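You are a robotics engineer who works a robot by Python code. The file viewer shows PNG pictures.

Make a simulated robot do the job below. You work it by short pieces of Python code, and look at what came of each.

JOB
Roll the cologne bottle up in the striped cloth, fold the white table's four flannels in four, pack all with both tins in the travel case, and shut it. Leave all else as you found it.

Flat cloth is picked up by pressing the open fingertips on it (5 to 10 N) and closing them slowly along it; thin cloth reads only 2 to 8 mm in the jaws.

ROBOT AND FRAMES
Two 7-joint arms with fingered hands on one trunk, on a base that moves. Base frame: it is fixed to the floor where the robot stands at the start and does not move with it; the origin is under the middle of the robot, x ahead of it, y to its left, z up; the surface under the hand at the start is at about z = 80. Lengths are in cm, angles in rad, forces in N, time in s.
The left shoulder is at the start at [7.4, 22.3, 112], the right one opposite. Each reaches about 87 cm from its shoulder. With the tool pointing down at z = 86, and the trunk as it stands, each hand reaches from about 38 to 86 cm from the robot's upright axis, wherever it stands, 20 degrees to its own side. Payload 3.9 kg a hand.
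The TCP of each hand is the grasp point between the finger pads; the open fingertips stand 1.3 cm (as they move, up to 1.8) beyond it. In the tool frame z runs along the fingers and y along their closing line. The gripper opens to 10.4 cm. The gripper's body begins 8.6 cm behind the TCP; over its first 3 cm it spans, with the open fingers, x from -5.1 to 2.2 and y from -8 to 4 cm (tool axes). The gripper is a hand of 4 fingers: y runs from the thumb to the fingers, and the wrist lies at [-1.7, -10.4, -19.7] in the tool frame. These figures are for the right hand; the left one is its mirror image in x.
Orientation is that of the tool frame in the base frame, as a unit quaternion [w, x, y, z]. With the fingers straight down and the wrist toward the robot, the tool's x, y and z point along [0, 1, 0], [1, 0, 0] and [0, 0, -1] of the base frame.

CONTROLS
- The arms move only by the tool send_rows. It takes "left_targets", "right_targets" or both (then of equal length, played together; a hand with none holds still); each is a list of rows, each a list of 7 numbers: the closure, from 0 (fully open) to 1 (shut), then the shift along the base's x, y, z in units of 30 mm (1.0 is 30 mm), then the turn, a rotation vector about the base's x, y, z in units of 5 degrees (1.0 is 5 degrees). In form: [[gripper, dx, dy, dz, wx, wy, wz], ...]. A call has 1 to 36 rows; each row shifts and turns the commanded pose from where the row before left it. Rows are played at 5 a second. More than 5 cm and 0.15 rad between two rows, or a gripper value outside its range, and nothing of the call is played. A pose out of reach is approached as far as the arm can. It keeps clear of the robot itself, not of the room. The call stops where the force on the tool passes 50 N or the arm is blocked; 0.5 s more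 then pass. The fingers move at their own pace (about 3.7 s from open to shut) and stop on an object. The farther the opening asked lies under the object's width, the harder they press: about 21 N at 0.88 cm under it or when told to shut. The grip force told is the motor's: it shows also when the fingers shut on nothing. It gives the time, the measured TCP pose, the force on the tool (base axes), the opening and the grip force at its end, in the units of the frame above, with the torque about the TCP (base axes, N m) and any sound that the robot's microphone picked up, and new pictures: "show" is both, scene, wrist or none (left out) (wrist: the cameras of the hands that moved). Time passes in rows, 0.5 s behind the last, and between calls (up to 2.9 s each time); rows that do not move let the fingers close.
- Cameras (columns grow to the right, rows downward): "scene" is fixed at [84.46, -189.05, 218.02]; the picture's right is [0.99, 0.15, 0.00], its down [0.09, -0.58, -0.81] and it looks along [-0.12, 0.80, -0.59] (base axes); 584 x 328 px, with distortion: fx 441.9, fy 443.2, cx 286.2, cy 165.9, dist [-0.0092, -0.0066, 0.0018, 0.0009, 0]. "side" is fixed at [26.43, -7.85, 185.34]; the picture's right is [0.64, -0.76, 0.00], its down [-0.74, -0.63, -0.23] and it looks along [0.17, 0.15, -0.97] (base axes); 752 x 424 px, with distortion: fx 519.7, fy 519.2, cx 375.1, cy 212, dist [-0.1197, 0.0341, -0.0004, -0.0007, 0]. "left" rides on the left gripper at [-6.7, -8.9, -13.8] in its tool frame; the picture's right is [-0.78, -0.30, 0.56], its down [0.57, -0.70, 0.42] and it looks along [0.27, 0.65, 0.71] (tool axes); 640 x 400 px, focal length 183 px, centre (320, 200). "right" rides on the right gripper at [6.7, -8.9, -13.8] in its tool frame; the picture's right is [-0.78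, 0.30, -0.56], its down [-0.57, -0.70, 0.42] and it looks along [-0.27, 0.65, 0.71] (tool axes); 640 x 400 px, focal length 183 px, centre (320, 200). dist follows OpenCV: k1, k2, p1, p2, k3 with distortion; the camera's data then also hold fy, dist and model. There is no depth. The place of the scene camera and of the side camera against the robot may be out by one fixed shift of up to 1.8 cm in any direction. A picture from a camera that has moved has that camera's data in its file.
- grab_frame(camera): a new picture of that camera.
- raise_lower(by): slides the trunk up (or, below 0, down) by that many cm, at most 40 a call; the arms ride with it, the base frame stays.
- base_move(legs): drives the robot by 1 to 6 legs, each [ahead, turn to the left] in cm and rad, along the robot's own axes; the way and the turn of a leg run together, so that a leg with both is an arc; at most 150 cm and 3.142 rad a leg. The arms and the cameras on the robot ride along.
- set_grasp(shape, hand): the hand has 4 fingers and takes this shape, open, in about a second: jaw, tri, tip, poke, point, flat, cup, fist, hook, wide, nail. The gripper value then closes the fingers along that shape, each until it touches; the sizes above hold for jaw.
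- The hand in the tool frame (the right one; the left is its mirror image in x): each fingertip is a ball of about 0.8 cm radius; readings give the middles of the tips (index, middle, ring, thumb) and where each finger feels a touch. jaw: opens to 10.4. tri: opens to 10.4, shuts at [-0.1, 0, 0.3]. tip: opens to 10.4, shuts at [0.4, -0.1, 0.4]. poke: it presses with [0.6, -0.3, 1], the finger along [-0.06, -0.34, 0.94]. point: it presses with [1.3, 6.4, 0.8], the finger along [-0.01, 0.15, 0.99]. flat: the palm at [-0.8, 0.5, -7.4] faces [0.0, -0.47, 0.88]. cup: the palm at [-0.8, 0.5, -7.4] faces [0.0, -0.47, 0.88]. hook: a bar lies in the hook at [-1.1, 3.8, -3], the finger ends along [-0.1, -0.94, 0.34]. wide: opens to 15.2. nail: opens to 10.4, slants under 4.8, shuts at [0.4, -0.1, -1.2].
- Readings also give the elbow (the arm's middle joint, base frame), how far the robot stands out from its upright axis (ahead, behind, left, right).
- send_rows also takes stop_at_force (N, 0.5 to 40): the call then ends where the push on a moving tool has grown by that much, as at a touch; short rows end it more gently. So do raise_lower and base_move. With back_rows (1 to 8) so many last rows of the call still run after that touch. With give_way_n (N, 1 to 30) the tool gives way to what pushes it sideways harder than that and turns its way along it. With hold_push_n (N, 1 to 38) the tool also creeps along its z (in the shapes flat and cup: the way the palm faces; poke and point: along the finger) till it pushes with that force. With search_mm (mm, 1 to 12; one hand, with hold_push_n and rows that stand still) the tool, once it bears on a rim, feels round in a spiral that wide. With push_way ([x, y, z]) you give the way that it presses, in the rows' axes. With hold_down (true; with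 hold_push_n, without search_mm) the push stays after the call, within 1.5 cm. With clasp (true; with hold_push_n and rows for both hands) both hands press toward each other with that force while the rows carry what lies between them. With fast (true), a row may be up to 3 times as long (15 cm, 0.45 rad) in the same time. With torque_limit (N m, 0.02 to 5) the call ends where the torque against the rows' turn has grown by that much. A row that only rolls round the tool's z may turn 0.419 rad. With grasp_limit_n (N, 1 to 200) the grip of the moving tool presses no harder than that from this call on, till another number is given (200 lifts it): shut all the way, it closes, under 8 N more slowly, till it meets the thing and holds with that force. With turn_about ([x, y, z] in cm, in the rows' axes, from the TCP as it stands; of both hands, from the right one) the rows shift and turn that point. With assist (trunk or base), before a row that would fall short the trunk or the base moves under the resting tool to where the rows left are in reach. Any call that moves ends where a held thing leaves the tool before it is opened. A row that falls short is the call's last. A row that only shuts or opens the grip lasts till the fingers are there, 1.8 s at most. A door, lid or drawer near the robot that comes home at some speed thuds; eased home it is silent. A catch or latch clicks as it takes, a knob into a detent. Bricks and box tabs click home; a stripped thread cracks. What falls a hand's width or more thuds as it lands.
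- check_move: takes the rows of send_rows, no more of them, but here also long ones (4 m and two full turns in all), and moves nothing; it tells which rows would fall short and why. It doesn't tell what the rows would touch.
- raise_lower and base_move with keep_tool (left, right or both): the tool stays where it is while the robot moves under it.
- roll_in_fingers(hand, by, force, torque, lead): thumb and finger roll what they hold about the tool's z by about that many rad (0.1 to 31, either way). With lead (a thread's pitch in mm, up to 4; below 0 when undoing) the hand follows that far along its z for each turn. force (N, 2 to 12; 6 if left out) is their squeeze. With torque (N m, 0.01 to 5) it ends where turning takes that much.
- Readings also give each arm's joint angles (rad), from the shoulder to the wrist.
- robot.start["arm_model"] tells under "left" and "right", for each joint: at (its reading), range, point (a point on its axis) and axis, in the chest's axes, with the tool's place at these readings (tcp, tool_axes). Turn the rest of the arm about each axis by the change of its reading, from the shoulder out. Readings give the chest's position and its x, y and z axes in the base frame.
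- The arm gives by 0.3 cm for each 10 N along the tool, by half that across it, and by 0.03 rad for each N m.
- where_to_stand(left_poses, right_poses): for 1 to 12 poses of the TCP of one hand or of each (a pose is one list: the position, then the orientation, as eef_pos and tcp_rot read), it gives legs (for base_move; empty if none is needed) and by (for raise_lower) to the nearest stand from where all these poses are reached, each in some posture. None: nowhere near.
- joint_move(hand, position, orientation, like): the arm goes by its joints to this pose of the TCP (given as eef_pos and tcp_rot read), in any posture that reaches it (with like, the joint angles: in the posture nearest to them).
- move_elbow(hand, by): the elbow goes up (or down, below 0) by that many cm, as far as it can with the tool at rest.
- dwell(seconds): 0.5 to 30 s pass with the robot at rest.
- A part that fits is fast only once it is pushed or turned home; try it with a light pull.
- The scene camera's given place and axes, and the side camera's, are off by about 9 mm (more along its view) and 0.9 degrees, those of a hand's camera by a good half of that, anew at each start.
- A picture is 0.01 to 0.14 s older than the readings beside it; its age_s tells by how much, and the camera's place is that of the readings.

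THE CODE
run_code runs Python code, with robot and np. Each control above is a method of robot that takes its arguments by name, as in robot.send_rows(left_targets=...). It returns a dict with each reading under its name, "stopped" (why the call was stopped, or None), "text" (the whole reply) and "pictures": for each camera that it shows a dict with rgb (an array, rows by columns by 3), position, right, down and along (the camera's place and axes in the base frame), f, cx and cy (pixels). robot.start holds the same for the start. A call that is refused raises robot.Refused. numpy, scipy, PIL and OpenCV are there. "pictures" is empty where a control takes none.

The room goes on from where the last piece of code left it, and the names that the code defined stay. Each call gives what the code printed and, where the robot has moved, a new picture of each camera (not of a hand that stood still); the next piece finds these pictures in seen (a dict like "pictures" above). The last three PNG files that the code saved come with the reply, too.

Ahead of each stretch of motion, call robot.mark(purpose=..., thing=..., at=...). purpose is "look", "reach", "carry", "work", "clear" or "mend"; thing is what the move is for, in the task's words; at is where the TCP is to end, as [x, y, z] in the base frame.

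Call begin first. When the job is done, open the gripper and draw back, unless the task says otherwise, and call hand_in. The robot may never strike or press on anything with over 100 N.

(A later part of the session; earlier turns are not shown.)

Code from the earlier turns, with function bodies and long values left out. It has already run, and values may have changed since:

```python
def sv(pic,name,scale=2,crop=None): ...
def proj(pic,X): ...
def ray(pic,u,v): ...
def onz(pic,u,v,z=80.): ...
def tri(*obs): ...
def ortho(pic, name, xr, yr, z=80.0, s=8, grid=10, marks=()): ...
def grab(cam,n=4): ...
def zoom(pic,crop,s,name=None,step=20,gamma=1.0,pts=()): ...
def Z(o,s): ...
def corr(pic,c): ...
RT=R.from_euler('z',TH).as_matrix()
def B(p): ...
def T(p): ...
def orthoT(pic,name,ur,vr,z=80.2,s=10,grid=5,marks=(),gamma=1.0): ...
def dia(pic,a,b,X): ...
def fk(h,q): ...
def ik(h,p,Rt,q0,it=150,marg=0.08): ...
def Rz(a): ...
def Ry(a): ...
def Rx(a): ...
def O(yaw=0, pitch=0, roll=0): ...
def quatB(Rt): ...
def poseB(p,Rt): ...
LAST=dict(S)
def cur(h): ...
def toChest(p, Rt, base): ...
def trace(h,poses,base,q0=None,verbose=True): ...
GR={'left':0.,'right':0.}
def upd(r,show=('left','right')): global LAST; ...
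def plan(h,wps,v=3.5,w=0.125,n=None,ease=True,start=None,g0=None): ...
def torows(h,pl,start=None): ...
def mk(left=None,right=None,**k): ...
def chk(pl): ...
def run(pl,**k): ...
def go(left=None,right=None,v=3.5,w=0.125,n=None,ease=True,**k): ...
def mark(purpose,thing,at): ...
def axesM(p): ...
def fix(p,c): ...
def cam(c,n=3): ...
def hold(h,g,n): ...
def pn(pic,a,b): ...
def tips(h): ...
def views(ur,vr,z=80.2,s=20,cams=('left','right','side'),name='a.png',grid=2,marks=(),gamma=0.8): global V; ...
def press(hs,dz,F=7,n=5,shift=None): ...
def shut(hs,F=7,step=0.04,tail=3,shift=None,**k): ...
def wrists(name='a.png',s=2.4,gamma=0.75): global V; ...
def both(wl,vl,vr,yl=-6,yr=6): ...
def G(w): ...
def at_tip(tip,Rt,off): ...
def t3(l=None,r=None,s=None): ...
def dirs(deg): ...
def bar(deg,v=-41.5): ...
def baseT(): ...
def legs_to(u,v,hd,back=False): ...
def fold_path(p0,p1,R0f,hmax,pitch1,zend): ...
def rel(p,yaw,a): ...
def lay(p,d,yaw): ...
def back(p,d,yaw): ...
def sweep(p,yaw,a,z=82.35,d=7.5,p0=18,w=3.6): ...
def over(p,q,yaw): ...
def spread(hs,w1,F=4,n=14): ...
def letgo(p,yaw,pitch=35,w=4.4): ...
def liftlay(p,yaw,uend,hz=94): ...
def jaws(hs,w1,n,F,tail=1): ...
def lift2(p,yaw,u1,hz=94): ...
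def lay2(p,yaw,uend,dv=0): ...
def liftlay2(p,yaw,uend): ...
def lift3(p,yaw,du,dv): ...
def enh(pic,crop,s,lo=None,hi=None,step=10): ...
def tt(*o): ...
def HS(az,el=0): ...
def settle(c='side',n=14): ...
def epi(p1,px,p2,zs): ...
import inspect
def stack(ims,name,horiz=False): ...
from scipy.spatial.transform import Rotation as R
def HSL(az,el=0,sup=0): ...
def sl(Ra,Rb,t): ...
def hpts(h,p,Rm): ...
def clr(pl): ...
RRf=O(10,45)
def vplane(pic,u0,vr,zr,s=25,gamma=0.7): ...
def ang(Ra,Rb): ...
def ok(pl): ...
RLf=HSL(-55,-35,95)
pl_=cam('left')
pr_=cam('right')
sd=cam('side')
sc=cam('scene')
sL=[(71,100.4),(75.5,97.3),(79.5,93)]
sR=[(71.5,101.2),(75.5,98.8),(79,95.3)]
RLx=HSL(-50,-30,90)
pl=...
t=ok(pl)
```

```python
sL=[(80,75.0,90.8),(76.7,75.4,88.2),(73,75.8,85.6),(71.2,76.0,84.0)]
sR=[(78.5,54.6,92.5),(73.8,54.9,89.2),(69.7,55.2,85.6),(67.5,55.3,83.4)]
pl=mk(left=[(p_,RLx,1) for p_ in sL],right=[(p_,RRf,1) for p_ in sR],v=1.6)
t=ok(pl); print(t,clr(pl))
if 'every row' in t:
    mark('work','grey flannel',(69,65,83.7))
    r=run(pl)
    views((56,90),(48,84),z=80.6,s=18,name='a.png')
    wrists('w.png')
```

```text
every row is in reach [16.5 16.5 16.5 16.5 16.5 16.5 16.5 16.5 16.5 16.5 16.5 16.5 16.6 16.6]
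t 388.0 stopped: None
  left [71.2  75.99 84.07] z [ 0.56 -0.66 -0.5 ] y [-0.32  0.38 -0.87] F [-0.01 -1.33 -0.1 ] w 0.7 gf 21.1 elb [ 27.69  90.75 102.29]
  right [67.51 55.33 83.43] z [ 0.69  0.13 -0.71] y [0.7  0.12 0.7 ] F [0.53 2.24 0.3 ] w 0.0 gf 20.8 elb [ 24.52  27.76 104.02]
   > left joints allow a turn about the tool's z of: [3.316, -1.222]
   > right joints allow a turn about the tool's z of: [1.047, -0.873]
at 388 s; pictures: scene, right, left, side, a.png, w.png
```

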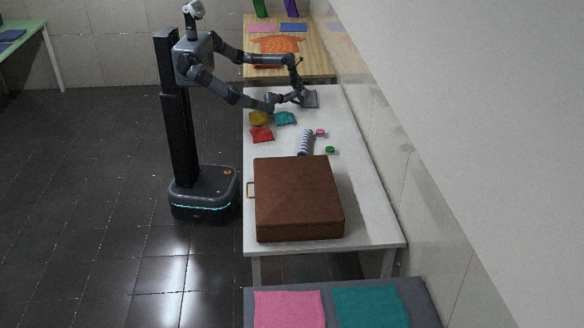

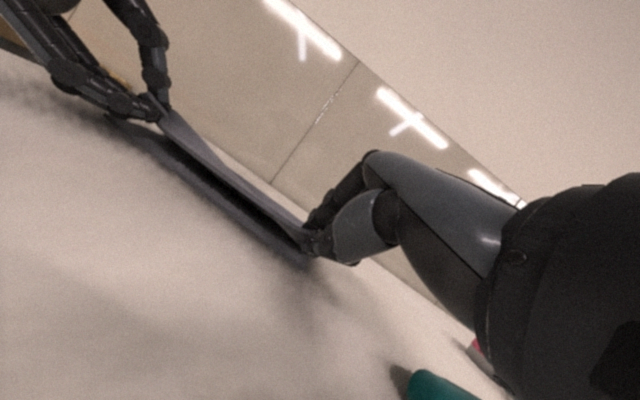

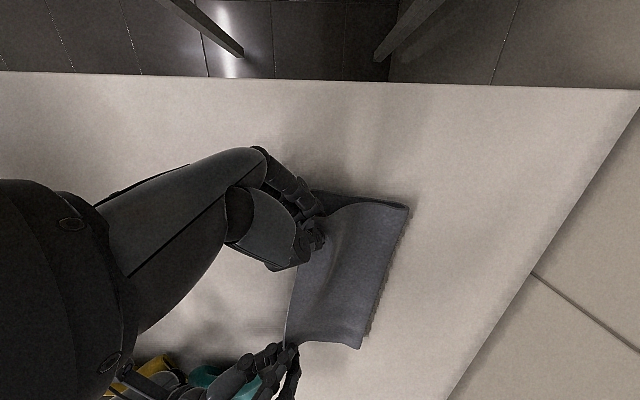

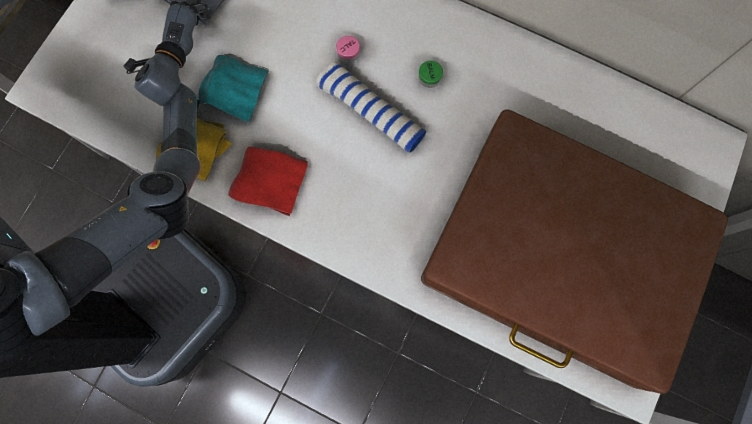

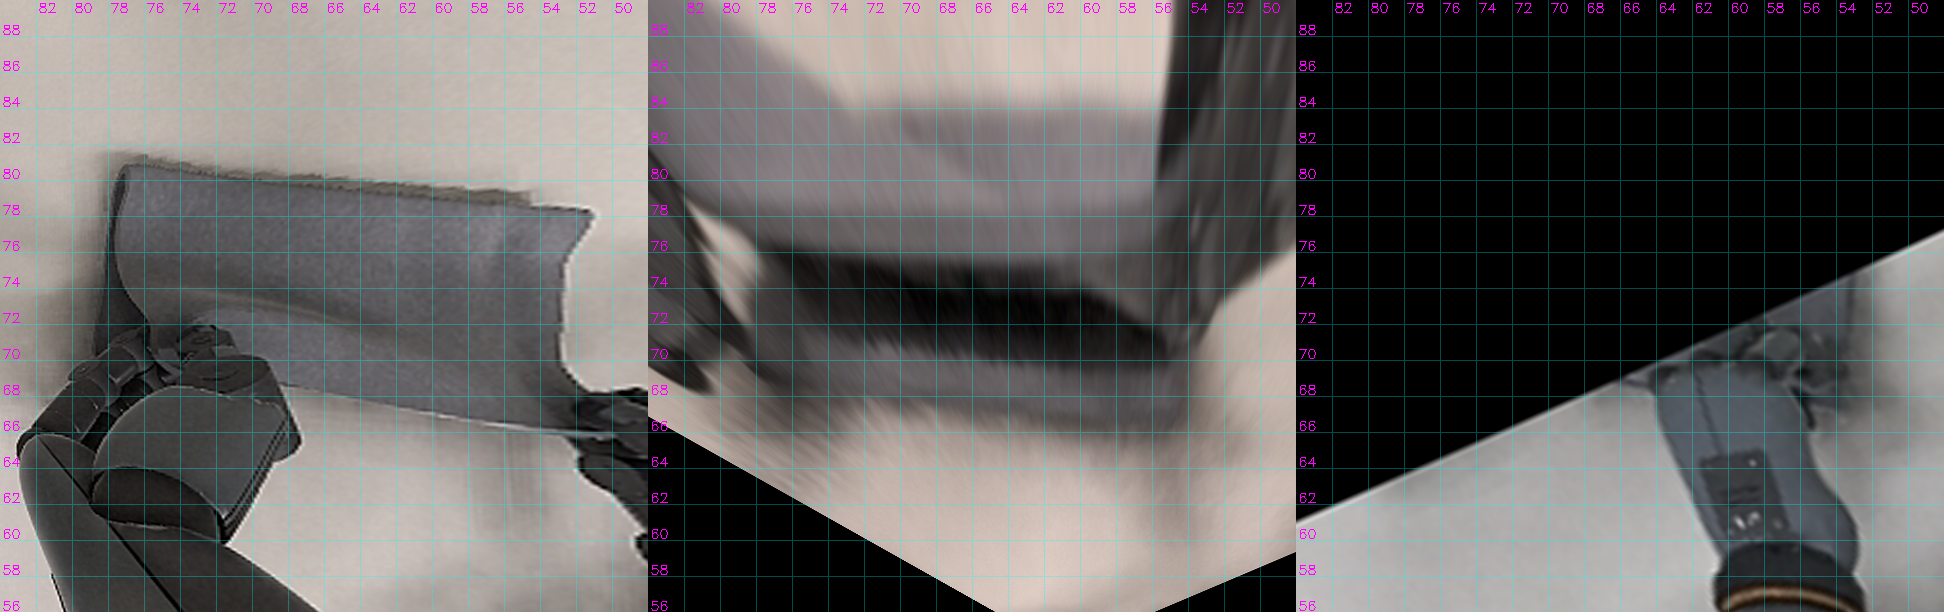

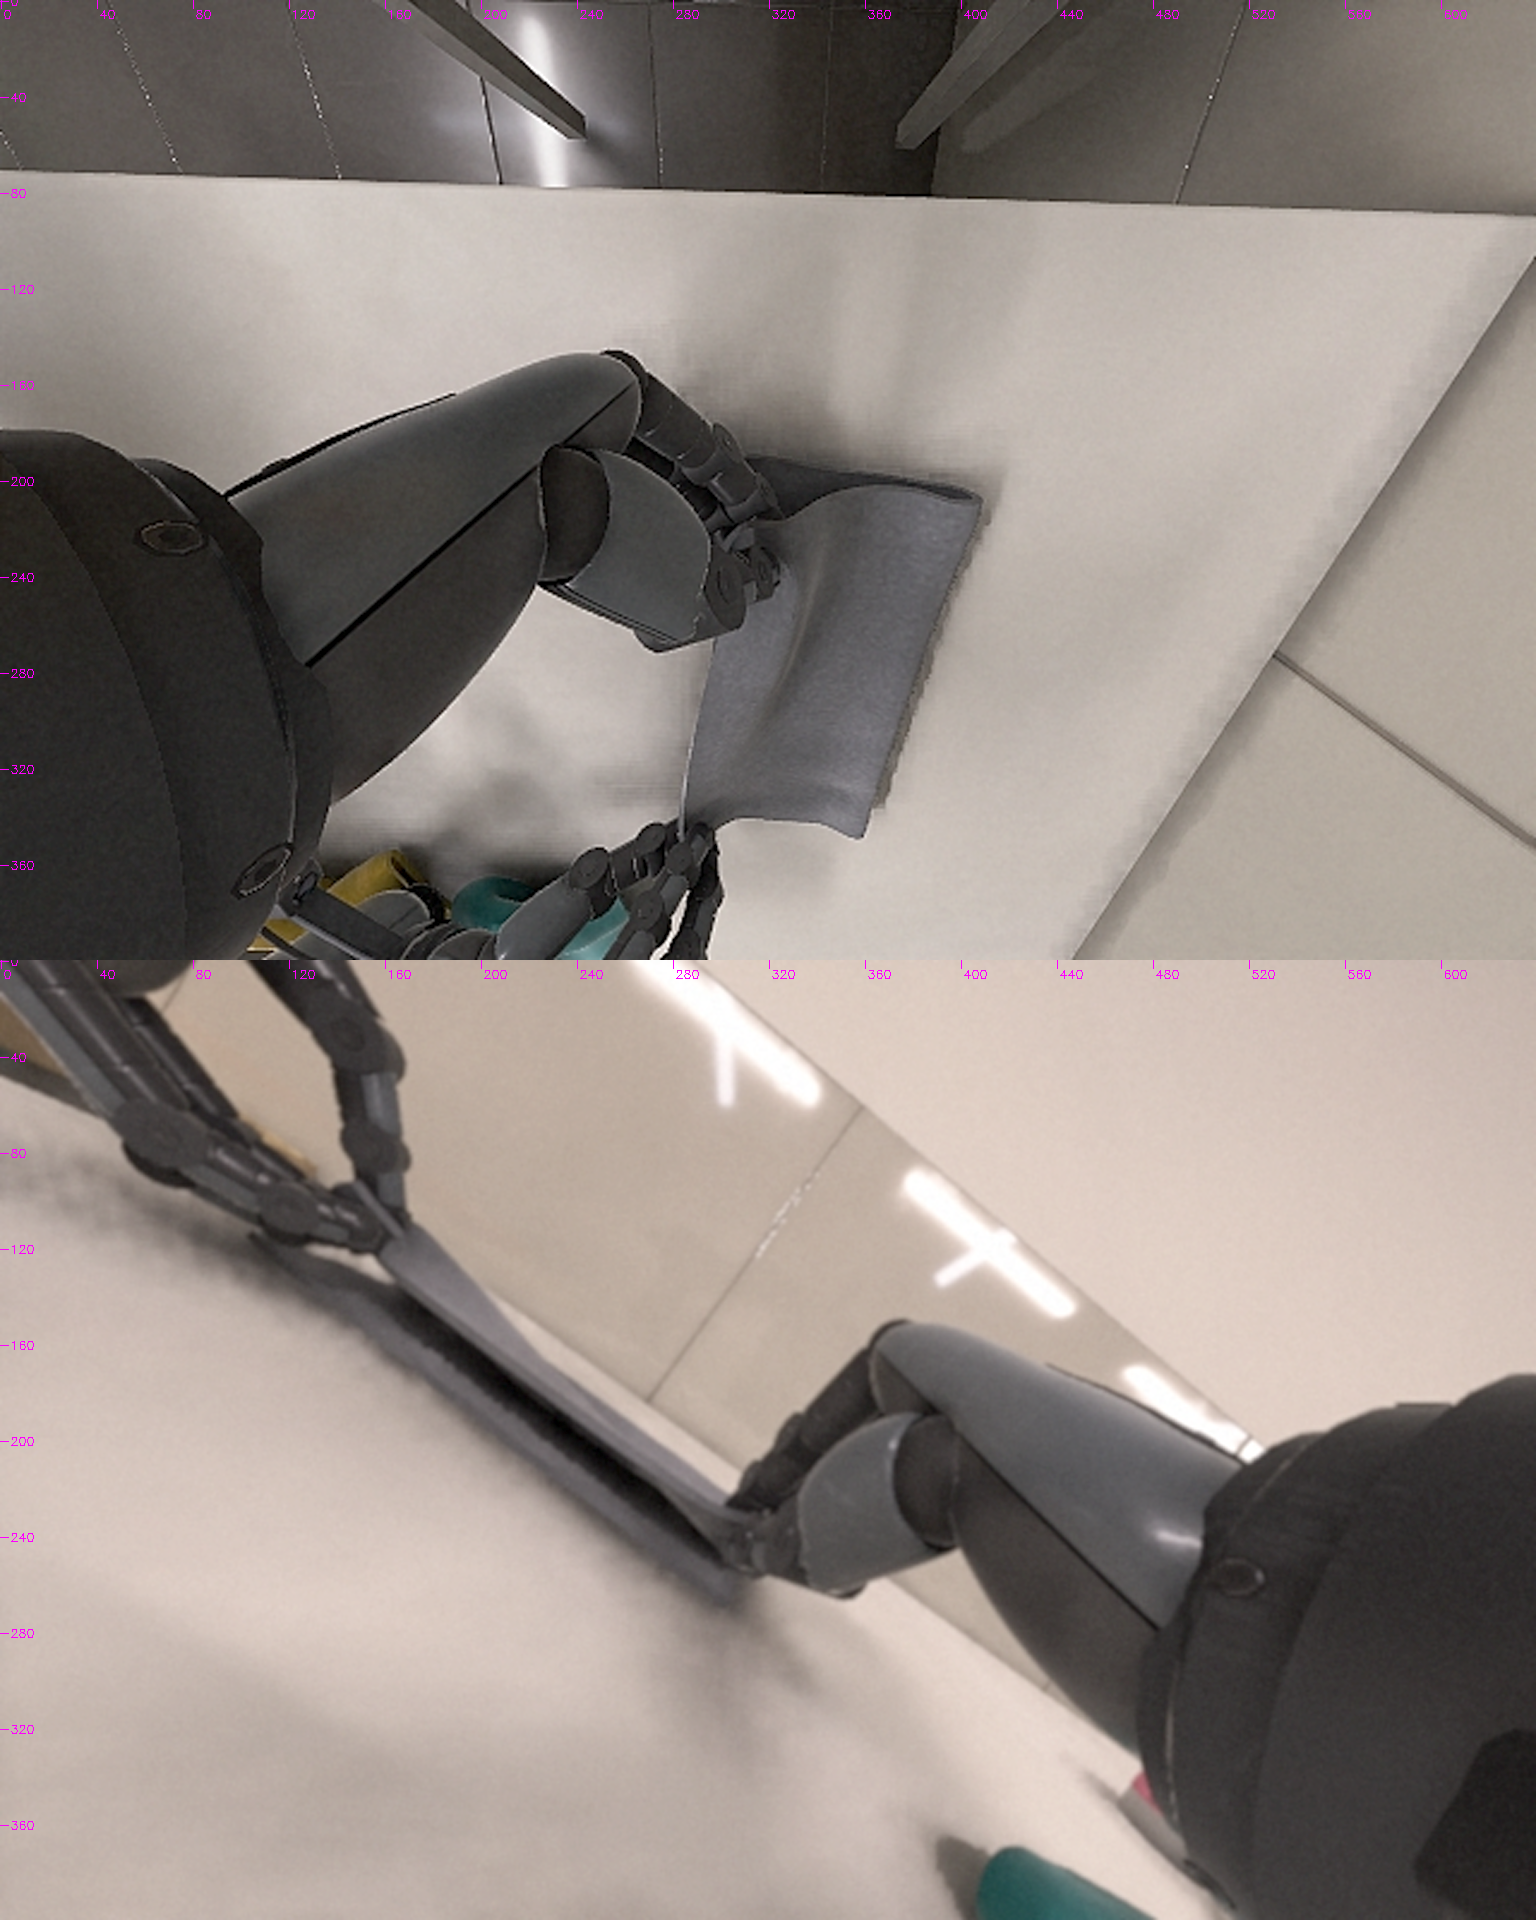

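```python
pL,RL=cur('left'); pR,RR=cur('right')
g=G(3.0)
a=mk(left=[(pL+[0.5,-0.1,0],RLx,g)],right=[(pR+[0.4,0.2,0],RRf,g)],n=5)
bL=plan('left',[(pL+[-2.2,3.8,0.2],RLx,G(3.6)),(pL+[-4,5.5,3],HSL(-50,-32,75),G(4.5)),(pL+[-5,5,8],HSL(-48,-36,50),G(5.5))],n=9,start=a['left'][-1][:2],g0=g)
bR=plan('right',[(pR+[-3.4,-2.2,0.2],RRf,G(3.6)),(pR+[-6,-3.5,3.5],O(8,45),G(4)),(pR+[-10,-7,11],O(4,45),G(4))],n=9,start=a['right'][-1][:2],g0=g)
pl={'left':list(a['left'])+list(bL),'right':list(a['right'])+list(bR)}
t=ok(pl); print(t)
if 'every row' in t:
    mark('clear','grey flannel',pl['left'][-1][0])
    r=run(pl)
    views((56,90),(48,84),z=80.6,s=18,name='a.png')
    wrists('w.png')
```

```text
every row is in reach
t 392.3 stopped: None
  left [66.19 80.93 92.11] z [ 0.54 -0.6  -0.59] y [ 0.18  0.77 -0.62] F [ 0.43  0.93 -0.1 ] w 5.38 gf 0.1 elb [ 20.39  98.44 105.49]
  right [57.45 48.36 94.4 ] z [ 0.71  0.05 -0.71] y [0.7  0.05 0.71] F [ 0.08 -0.53  0.4 ] w 3.84 gf 0.1 elb [ 19.98  15.29 106.09]
   > left joints allow a turn about the tool's z of: [6.283, -1.222]
   > right joints allow a turn about the tool's z of: [1.92, -4.189]
at 392 s; pictures: scene, right, left, side, a.png, w.png
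```

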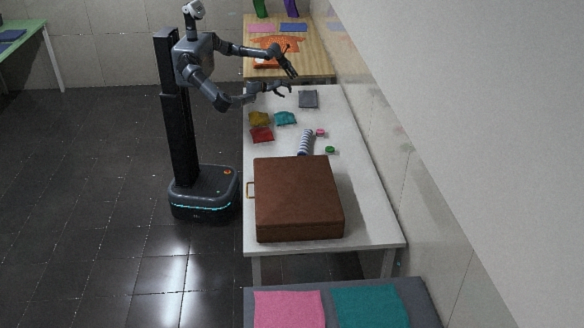

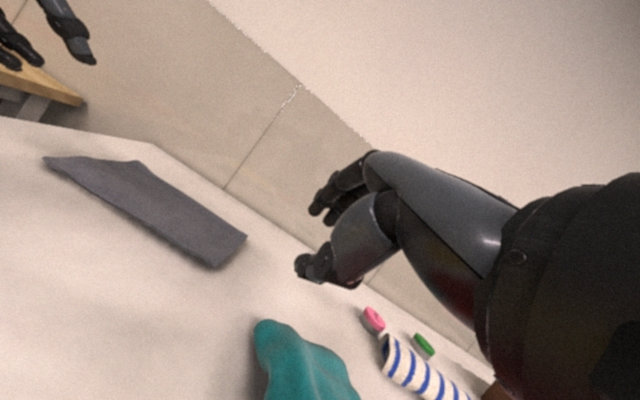

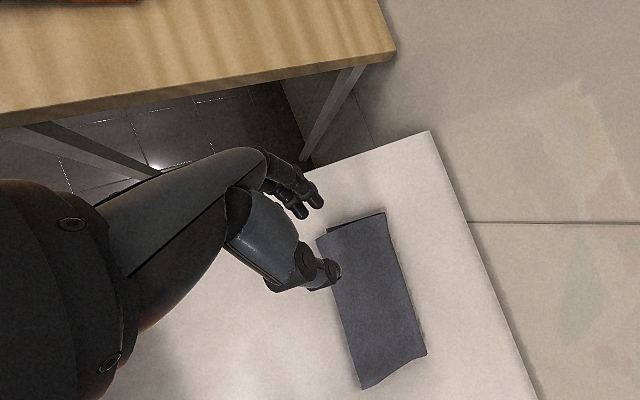

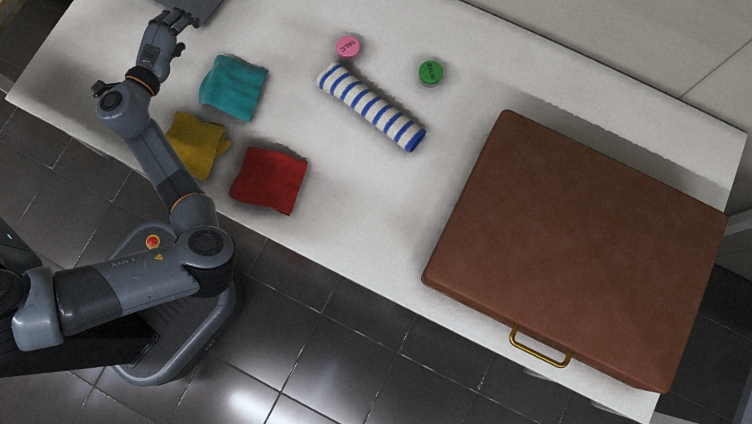

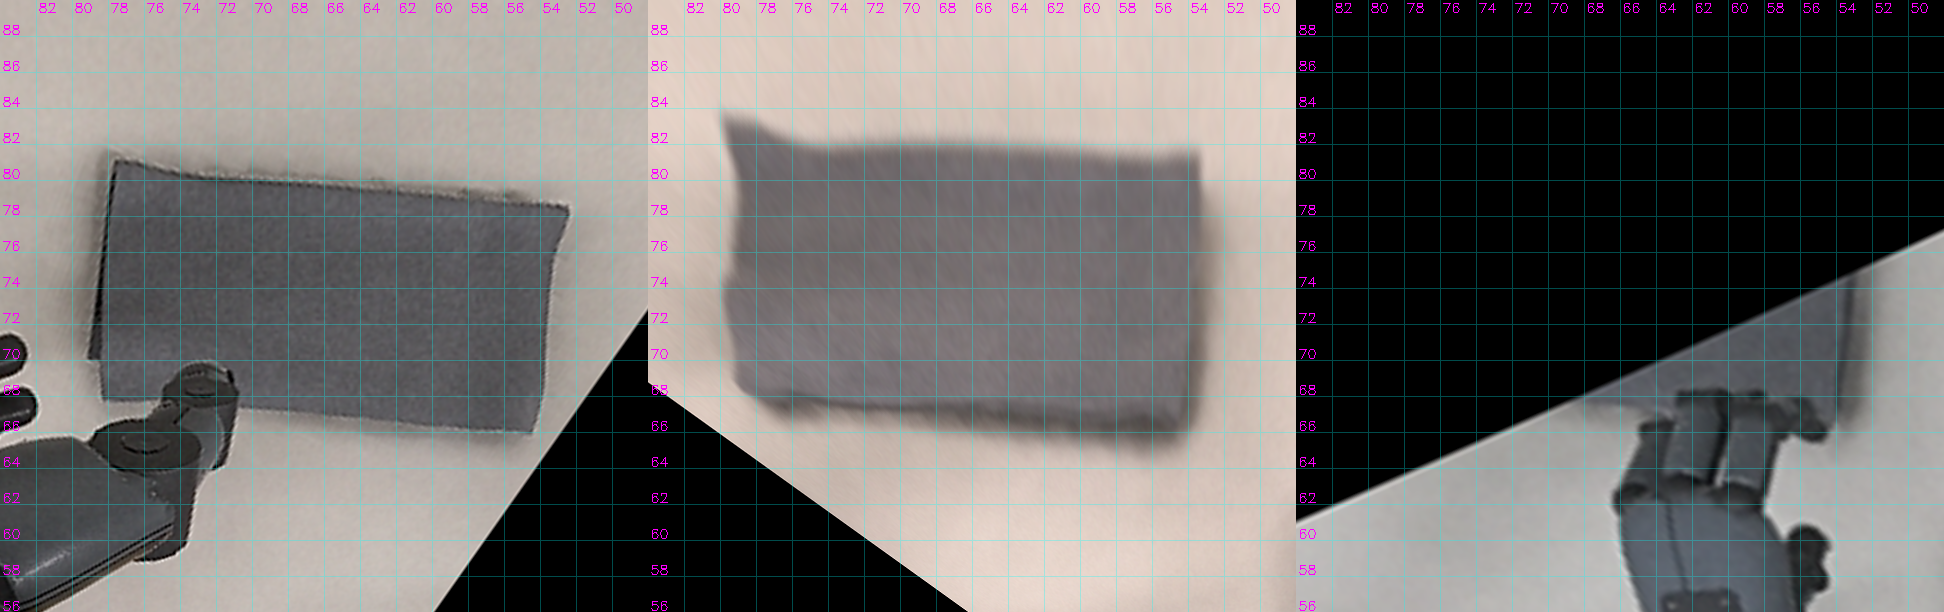

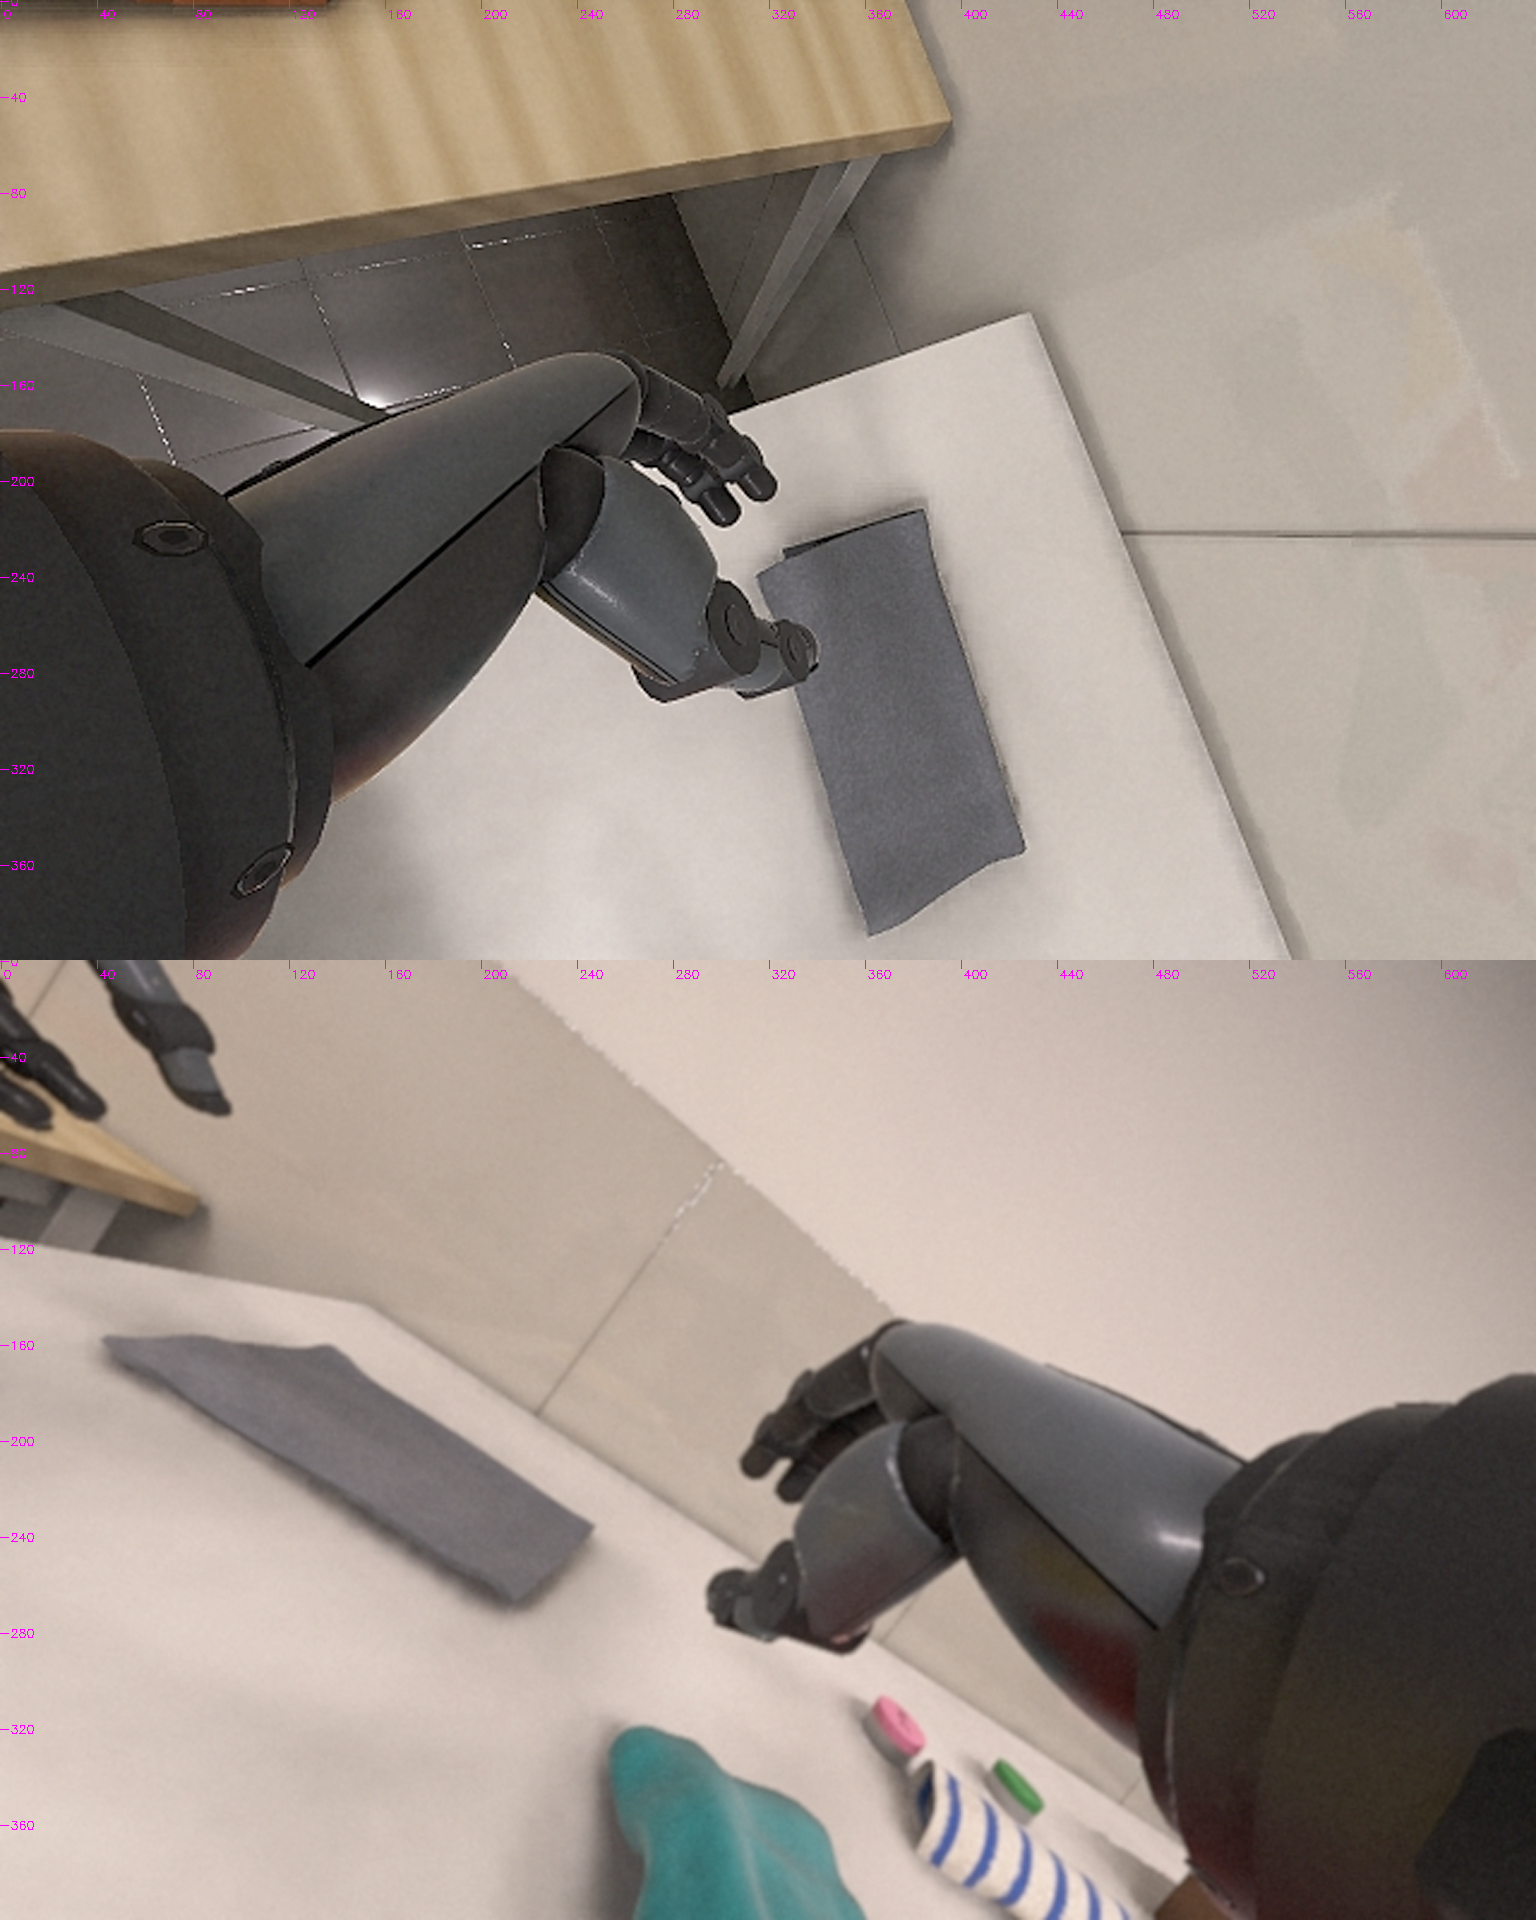

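```python
print(baseT())
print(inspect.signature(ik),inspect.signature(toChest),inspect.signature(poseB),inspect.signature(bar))
am=robot.start['arm_model']['right']; print(np.round(am['range'],2)); print(np.round(am['point'],1))
print(np.round(LAST['right_joint angles'],2))
import dis
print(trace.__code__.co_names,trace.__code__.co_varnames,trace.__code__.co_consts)
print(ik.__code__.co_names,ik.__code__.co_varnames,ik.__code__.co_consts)
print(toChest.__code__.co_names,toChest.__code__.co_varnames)
x=trace('right',[cur('right'),((50,40,100),O(0,45))],baseT()); print(x)
sd=cam('side',5); sc=cam('scene',5)
stack([zoom(sd,(410,240,690,420),5,gamma=0.7),zoom(sc,(235,145,355,250),7,gamma=0.7)],'a.png')
```

```text
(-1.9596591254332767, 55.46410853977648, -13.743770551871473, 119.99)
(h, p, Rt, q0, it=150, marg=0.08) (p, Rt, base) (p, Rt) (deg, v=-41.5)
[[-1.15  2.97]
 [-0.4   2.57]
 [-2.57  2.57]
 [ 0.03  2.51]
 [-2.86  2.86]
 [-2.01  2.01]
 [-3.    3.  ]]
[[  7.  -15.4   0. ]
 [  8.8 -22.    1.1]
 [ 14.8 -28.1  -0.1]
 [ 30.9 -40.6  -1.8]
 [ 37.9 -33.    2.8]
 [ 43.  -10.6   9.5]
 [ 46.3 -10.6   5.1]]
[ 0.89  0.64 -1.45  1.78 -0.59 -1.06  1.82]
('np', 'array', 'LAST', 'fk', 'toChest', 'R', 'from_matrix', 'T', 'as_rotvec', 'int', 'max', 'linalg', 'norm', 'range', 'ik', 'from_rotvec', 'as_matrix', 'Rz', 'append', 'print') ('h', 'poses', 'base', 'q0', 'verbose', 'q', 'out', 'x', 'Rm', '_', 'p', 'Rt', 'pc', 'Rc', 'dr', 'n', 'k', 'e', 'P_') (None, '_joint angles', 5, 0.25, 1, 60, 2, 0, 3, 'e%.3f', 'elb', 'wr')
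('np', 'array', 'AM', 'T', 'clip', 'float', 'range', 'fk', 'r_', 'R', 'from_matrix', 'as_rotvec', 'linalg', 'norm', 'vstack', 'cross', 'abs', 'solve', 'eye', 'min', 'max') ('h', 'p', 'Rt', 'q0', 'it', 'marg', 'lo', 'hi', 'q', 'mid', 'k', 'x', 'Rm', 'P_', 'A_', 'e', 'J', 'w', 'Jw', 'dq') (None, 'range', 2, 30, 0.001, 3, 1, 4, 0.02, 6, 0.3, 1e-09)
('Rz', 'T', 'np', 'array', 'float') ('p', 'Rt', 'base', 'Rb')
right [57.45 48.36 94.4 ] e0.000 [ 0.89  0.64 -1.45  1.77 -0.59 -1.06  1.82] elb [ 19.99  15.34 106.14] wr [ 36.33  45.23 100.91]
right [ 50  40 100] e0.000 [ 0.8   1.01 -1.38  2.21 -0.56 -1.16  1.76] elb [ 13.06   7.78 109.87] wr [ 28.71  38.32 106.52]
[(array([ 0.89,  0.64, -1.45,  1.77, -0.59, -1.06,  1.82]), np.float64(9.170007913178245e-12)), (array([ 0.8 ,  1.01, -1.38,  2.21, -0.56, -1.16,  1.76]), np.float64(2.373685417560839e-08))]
at 392 s; pictures: a.png
```

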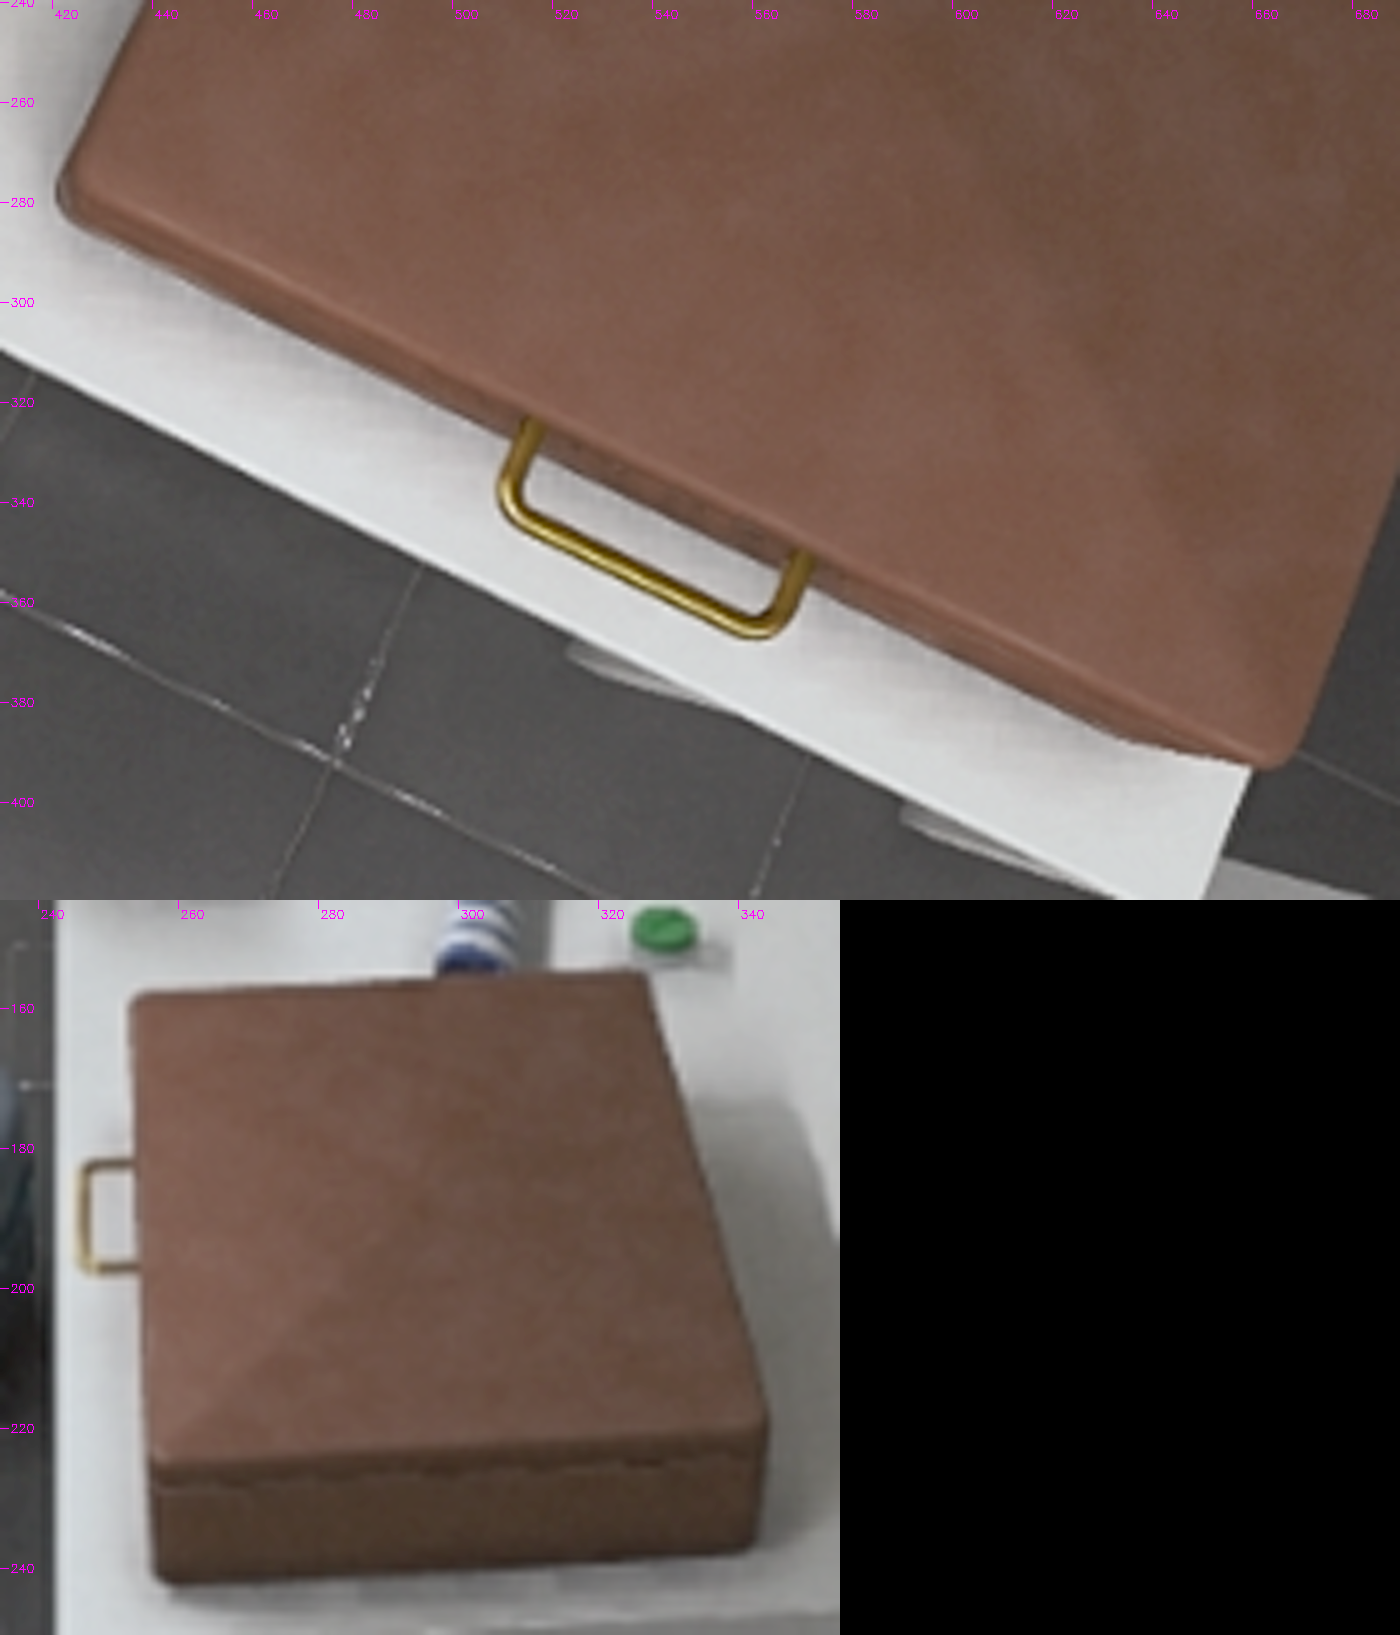

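```python
def RzM(deg): return R.from_euler('z',deg,degrees=True).as_matrix()
def virt(p,Rm,st):
    b=baseT(); p=np.array(p,float)
    D=RzM(b[2]-st[2])
    q=D@(p-np.array([st[0],st[1],st[3]]))+np.array([b[0],b[1],b[3]])
    return q,D@Rm
def vchk(h,poses,st,full=False):
    # one long row per pose
    p0,R0=cur(h); rows=[]
    for p,Rm in poses:
        q,Q=virt(p,Rm,st)
        d=(B(q)-B(p0))/3; w=RT@R.from_matrix(Q@R0.T).as_rotvec()/np.radians(5)
        rows.append([GR[h],*d,*w]); p0,R0=q,Q
    r=robot.check_move(**{h+'_targets':[[float(x) for x in r_] for r_ in rows]})
    return r['text'] if full else r['text'].split('\n')[0][:150]
def arc(p0,p1,angs=(0,15,30,45,60,75,90,100,108),yaw=0):
    return [(np.array(bar(a)),O(yaw,p0+(p1-p0)*a/108)) for a in angs]
print(bar(0),bar(90),bar(108))
for st in [(4,5,-13,120),(4,-5,-13,120),(4,5,-25,120),(0,-10,0,120),(6,10,-13,120),(4,0,-13,130),(4,-10,0,130)]:
    for p0,p1 in [(40,65),(60,60),(60,45)]:
        print(st,p0,p1,vchk('right',[((40,-35,105),O(0,45))]+arc(p0,p1),st))
```

```text
[ 32.  -41.5  89.7] [ 75.  -41.5 129.5] [ 87.71 -41.5  126.98]
(4, 5, -13, 120) 40 65 every row is in reach
(4, 5, -13, 120) 60 60 every row is in reach
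(4, 5, -13, 120) 60 45 every row is in reach
(4, -5, -13, 120) 40 65 right hand would fall short: row 1, 2, 3, 4 (row 1: joint 4 at its end (1 is at the shoulder); short by 9.5 cm and 0.035 rad; another posture of the a
(4, -5, -13, 120) 60 60 right hand would fall short: row 1, 2, 4, 5 (row 1: joint 4 at its end (1 is at the shoulder); short by 9.5 cm and 0.035 rad; another posture of the a
(4, -5, -13, 120) 60 45 right hand would fall short: row 1, 2, 4, 5, 6 (row 1: joint 4 at its end (1 is at the shoulder); short by 9.5 cm and 0.035 rad; another posture of th
(4, 5, -25, 120) 40 65 right hand would fall short: row 10 (row 10: the arm is stretched; short by 3.7 cm and 0.017 rad; no clear posture reaches the last pose from here; it
(4, 5, -25, 120) 60 60 right hand would fall short: row 10 (row 10: the arm is stretched; short by 3.7 cm and 0.0 rad; no clear posture reaches the last pose from here; it d
(4, 5, -25, 120) 60 45 right hand would fall short: row 10 (row 10: the arm is stretched; short by 5.3 cm and 0.017 rad; no clear posture reaches the last pose from here; it
(0, -10, 0, 120) 40 65 right hand would fall short: row 1, 2, 3, 4, 5, 6, 7, 9, 10 (row 1: joint 4 at its end (1 is at the shoulder); short by 12.3 cm and 0.087 rad; another
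(0, -10, 0, 120) 60 60 right hand would fall short: row 1, 2, 4, 5, 6, 7, 8, 9, 10 (row 1: joint 4 at its end (1 is at the shoulder); short by 12.3 cm and 0.087 rad; another
(0, -10, 0, 120) 60 45 right hand would fall short: row 1, 2, 4, 5, 6, 7, 8, 9, 10 (row 1: joint 4 at its end (1 is at the shoulder); short by 12.3 cm and 0.087 rad; another
(6, 10, -13, 120) 40 65 every row is in reach
(6, 10, -13, 120) 60 60 every row is in reach
(6, 10, -13, 120) 60 45 right hand would fall short: row 10 (row 10: the arm is stretched; short by 0.8 cm and 0.0 rad; the last pose is in reach with the trunk moved by 5.0 
(4, 0, -13, 130) 40 65 every row is in reach
(4, 0, -13, 130) 60 60 every row is in reach
(4, 0, -13, 130) 60 45 every row is in reach
(4, -10, 0, 130) 40 65 right hand would fall short: row 4, 5, 6, 7, 9, 10 (row 4: joint 2, 4, 7 at its end (1 is at the shoulder); short by 2.5 cm and 0.017 rad; another pos
(4, -10, 0, 130) 60 60 right hand would fall short: row 5 (row 5: joint 2, 3, 4 at its end (1 is at the shoulder); short by 2.4 cm and 0.0 rad; another posture of the arm re
(4, -10, 0, 130) 60 45 right hand would fall short: row 5, 6 (row 5: joint 2, 3, 4 at its end (1 is at the shoulder); short by 7.2 cm and 0.035 rad; another posture of the a
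at 392 s; pictures: scene, side
```

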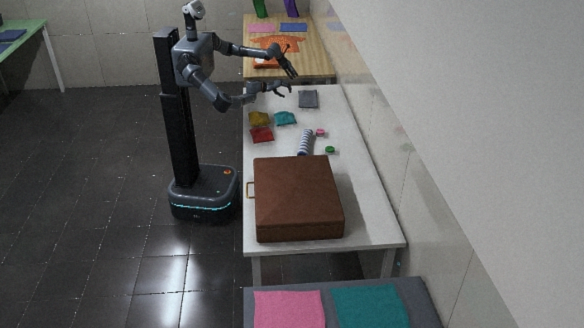

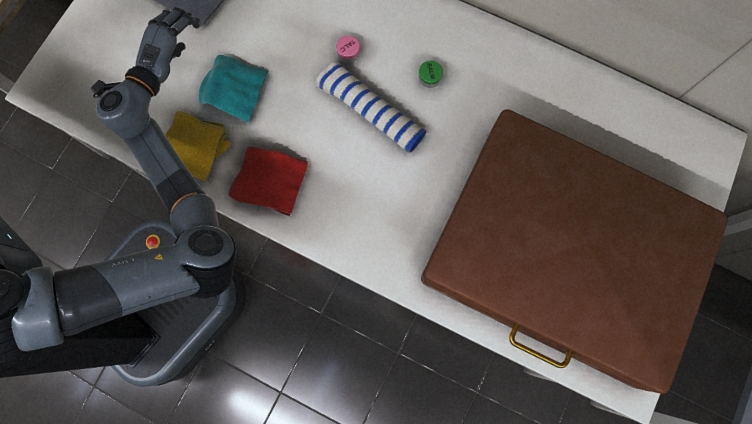

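```python
def pk(u,v,yaw=-90): return [((u,v+4,92),O(yaw,30)),((u,v,82.3),O(yaw,35)),((u,v-2,104),O(yaw,25))]
def ly(u,v,yaw=-90): return [((u,v-12,104),O(yaw,25)),((u,v-11,92),O(yaw,25)),((u,v,84.5),O(yaw,30)),((u,v+3,100),O(yaw,25))]
for st in [(8,-10,-13,110),(8,-10,-13,120),(8,-6,-13,110),(5,-10,-13,110),(8,-6,-25,110),(4,3,-13,115)]:
    print(st)
    pre=[((55,20,104),O(-45,25)),((50,10,104),O(-90,25))]
    for nm,ps in [('grey',pk(47,8)),('red',pk(41,28)),('yel',pk(40.5,46.5)),('teal',pk(56.5,45)),('n1',ly(45,-25)),('f1',ly(59,-25)),('n2',ly(45,-40)),('f2',ly(59,-40))]:
        t=vchk('left',pre+ps,st)
        print('  ',nm,t[:140])
```

```text
(8, -10, -13, 110)
   grey every row is in reach
   red every row is in reach
   yel left hand would fall short: row 3, 4, 5 (row 3: joint 1, 5, 6 at its end (1 is at the shoulder); short by 8.0 cm and 0.017 rad; the last pos
   teal left hand would fall short: row 3, 4, 5 (row 3: joint 5, 6 at its end (1 is at the shoulder); short by 9.2 cm and 0.035 rad; no clear postur
   n1 left hand would fall short: row 3, 4, 5, 6 (row 3: joint 1, 2 at its end (1 is at the shoulder); short by 8.1 cm and 0.0 rad; another postur
   f1 every row is in reach
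   n2 left hand would fall short: row 3, 4, 5, 6 (row 3: joint 1, 2 at its end (1 is at the shoulder); short by 23.4 cm and 0.0 rad; another postu
   f2 left hand would fall short: row 5 (row 5: the arm would meet the other arm; short by 1.1 cm and 0.0 rad; another posture of the arm reaches 
(8, -10, -13, 120)
   grey every row is in reach
   red every row is in reach
   yel left hand would fall short: row 3, 4, 5 (row 3: joint 5, 6 at its end (1 is at the shoulder); short by 5.0 cm and 0.017 rad; another posture
   teal left hand would fall short: row 3, 4, 5 (row 3: joint 6 at its end (1 is at the shoulder); short by 8.9 cm and 0.035 rad; no clear posture r
   n1 left hand would fall short: row 3, 4, 5, 6 (row 3: joint 4 at its end (1 is at the shoulder); short by 28.0 cm and 0.0 rad; the last pose is
   f1 left hand would fall short: row 4, 5, 6 (row 4: the arm would meet the other arm; short by 2.6 cm and 0.0 rad; another posture of the arm re
   n2 left hand would fall short: row 3, 4, 5, 6 (row 3: joint 4 at its end (1 is at the shoulder); short by 41.9 cm and 0.0 rad; the last pose is
   f2 left hand would fall short: row 5, 6 (row 5: the arm would meet the other arm; short by 12.2 cm and 0.07 rad; another posture of the arm rea
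(8, -6, -13, 110)
   grey every row is in reach
   red every row is in reach
   yel left hand would fall short: row 3, 4, 5 (row 3: joint 1, 5, 6 at its end (1 is at the shoulder); short by 3.4 cm and 0.0 rad; another postur
   teal left hand would fall short: row 3, 4, 5 (row 3: joint 6 at its end (1 is at the shoulder); short by 5.4 cm and 0.017 rad; the last pose is i
   n1 left hand would fall short: row 3, 4, 5, 6 (row 3: joint 2 at its end (1 is at the shoulder); short by 12.4 cm and 0.0 rad; another posture 
   f1 every row is in reach
   n2 left hand would fall short: row 3, 4, 5, 6 (row 3: joint 1, 2 at its end (1 is at the shoulder); short by 27.5 cm and 0.0 rad; another postu
   f2 every row is in reach
(5, -10, -13, 110)
   grey every row is in reach
   red every row is in reach
   yel left hand would fall short: row 3, 4, 5 (row 3: joint 5, 6 at its end (1 is at the shoulder); short by 8.2 cm and 0.035 rad; the last pose i
   teal left hand would fall short: row 3, 4, 5 (row 3: joint 6 at its end (1 is at the shoulder); short by 10.9 cm and 0.017 rad; no clear posture 
   n1 left hand would fall short: row 5, 6 (row 5: the arm would meet the other arm; short by 7.8 cm and 0.052 rad; another posture of the arm rea
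   f1 every row is in reach
   n2 left hand would fall short: row 5 (row 5: the arm would meet the other arm; short by 7.1 cm and 0.052 rad; another posture of the arm reache
   f2 left hand would fall short: row 5 (row 5: the arm would meet the other arm; short by 1.4 cm and 0.017 rad; another posture of the arm reache
(8, -6, -25, 110)
   grey left hand would fall short: row 1 (row 1: joint 1, 4 at its end (1 is at the shoulder); short by 9.1 cm and 0.559 rad; another posture of th
   red left hand would fall short: row 1 (row 1: joint 1, 4 at its end (1 is at the shoulder); short by 9.1 cm and 0.559 rad; another posture of th
   yel left hand would fall short: row 1, 3, 4, 5 (row 1: joint 1, 4 at its end (1 is at the shoulder); short by 9.1 cm and 0.559 rad; the last pos
   teal left hand would fall short: row 1, 3, 4, 5 (row 1: joint 1, 4 at its end (1 is at the shoulder); short by 9.1 cm and 0.559 rad; the last pos
   n1 left hand would fall short: row 1, 3, 4, 5, 6 (row 1: joint 1, 4 at its end (1 is at the shoulder); short by 9.1 cm and 0.559 rad; another p
   f1 left hand would fall short: row 1, 3, 4, 5, 6 (row 1: joint 1, 4 at its end (1 is at the shoulder); short by 9.1 cm and 0.559 rad; another p
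   n2 left hand would fall short: row 1, 3, 4, 5, 6 (row 1: joint 1, 4 at its end (1 is at the shoulder); short by 9.1 cm and 0.559 rad; another p
   f2 left hand would fall short: row 1, 3, 4, 5, 6 (row 1: joint 1, 4 at its end (1 is at the shoulder); short by 9.1 cm and 0.559 rad; another p
(4, 3, -13, 115)
   grey every row is in reach
   red every row is in reach
   yel every row is in reach
   teal every row is in reach
   n1 left hand would fall short: row 5, 6 (row 5: the arm would meet the other arm; short by 13.5 cm and 0.087 rad; another posture of the arm re
   f1 left hand would fall short: row 5, 6 (row 5: the arm would meet the other arm; short by 6.0 cm and 0.052 rad; another posture of the arm rea
   n2 left hand would fall short: row 3, 4, 5, 6 (row 3: the arm would meet the robot's body; short by 1.2 cm and 0.0 rad; another posture of the 
   f2 left hand would fall short: row 3, 4, 5 (row 3: the arm would meet the robot's body; short by 7.7 cm and 0.0 rad; another posture of the arm
at 392 s; pictures: scene, side
```

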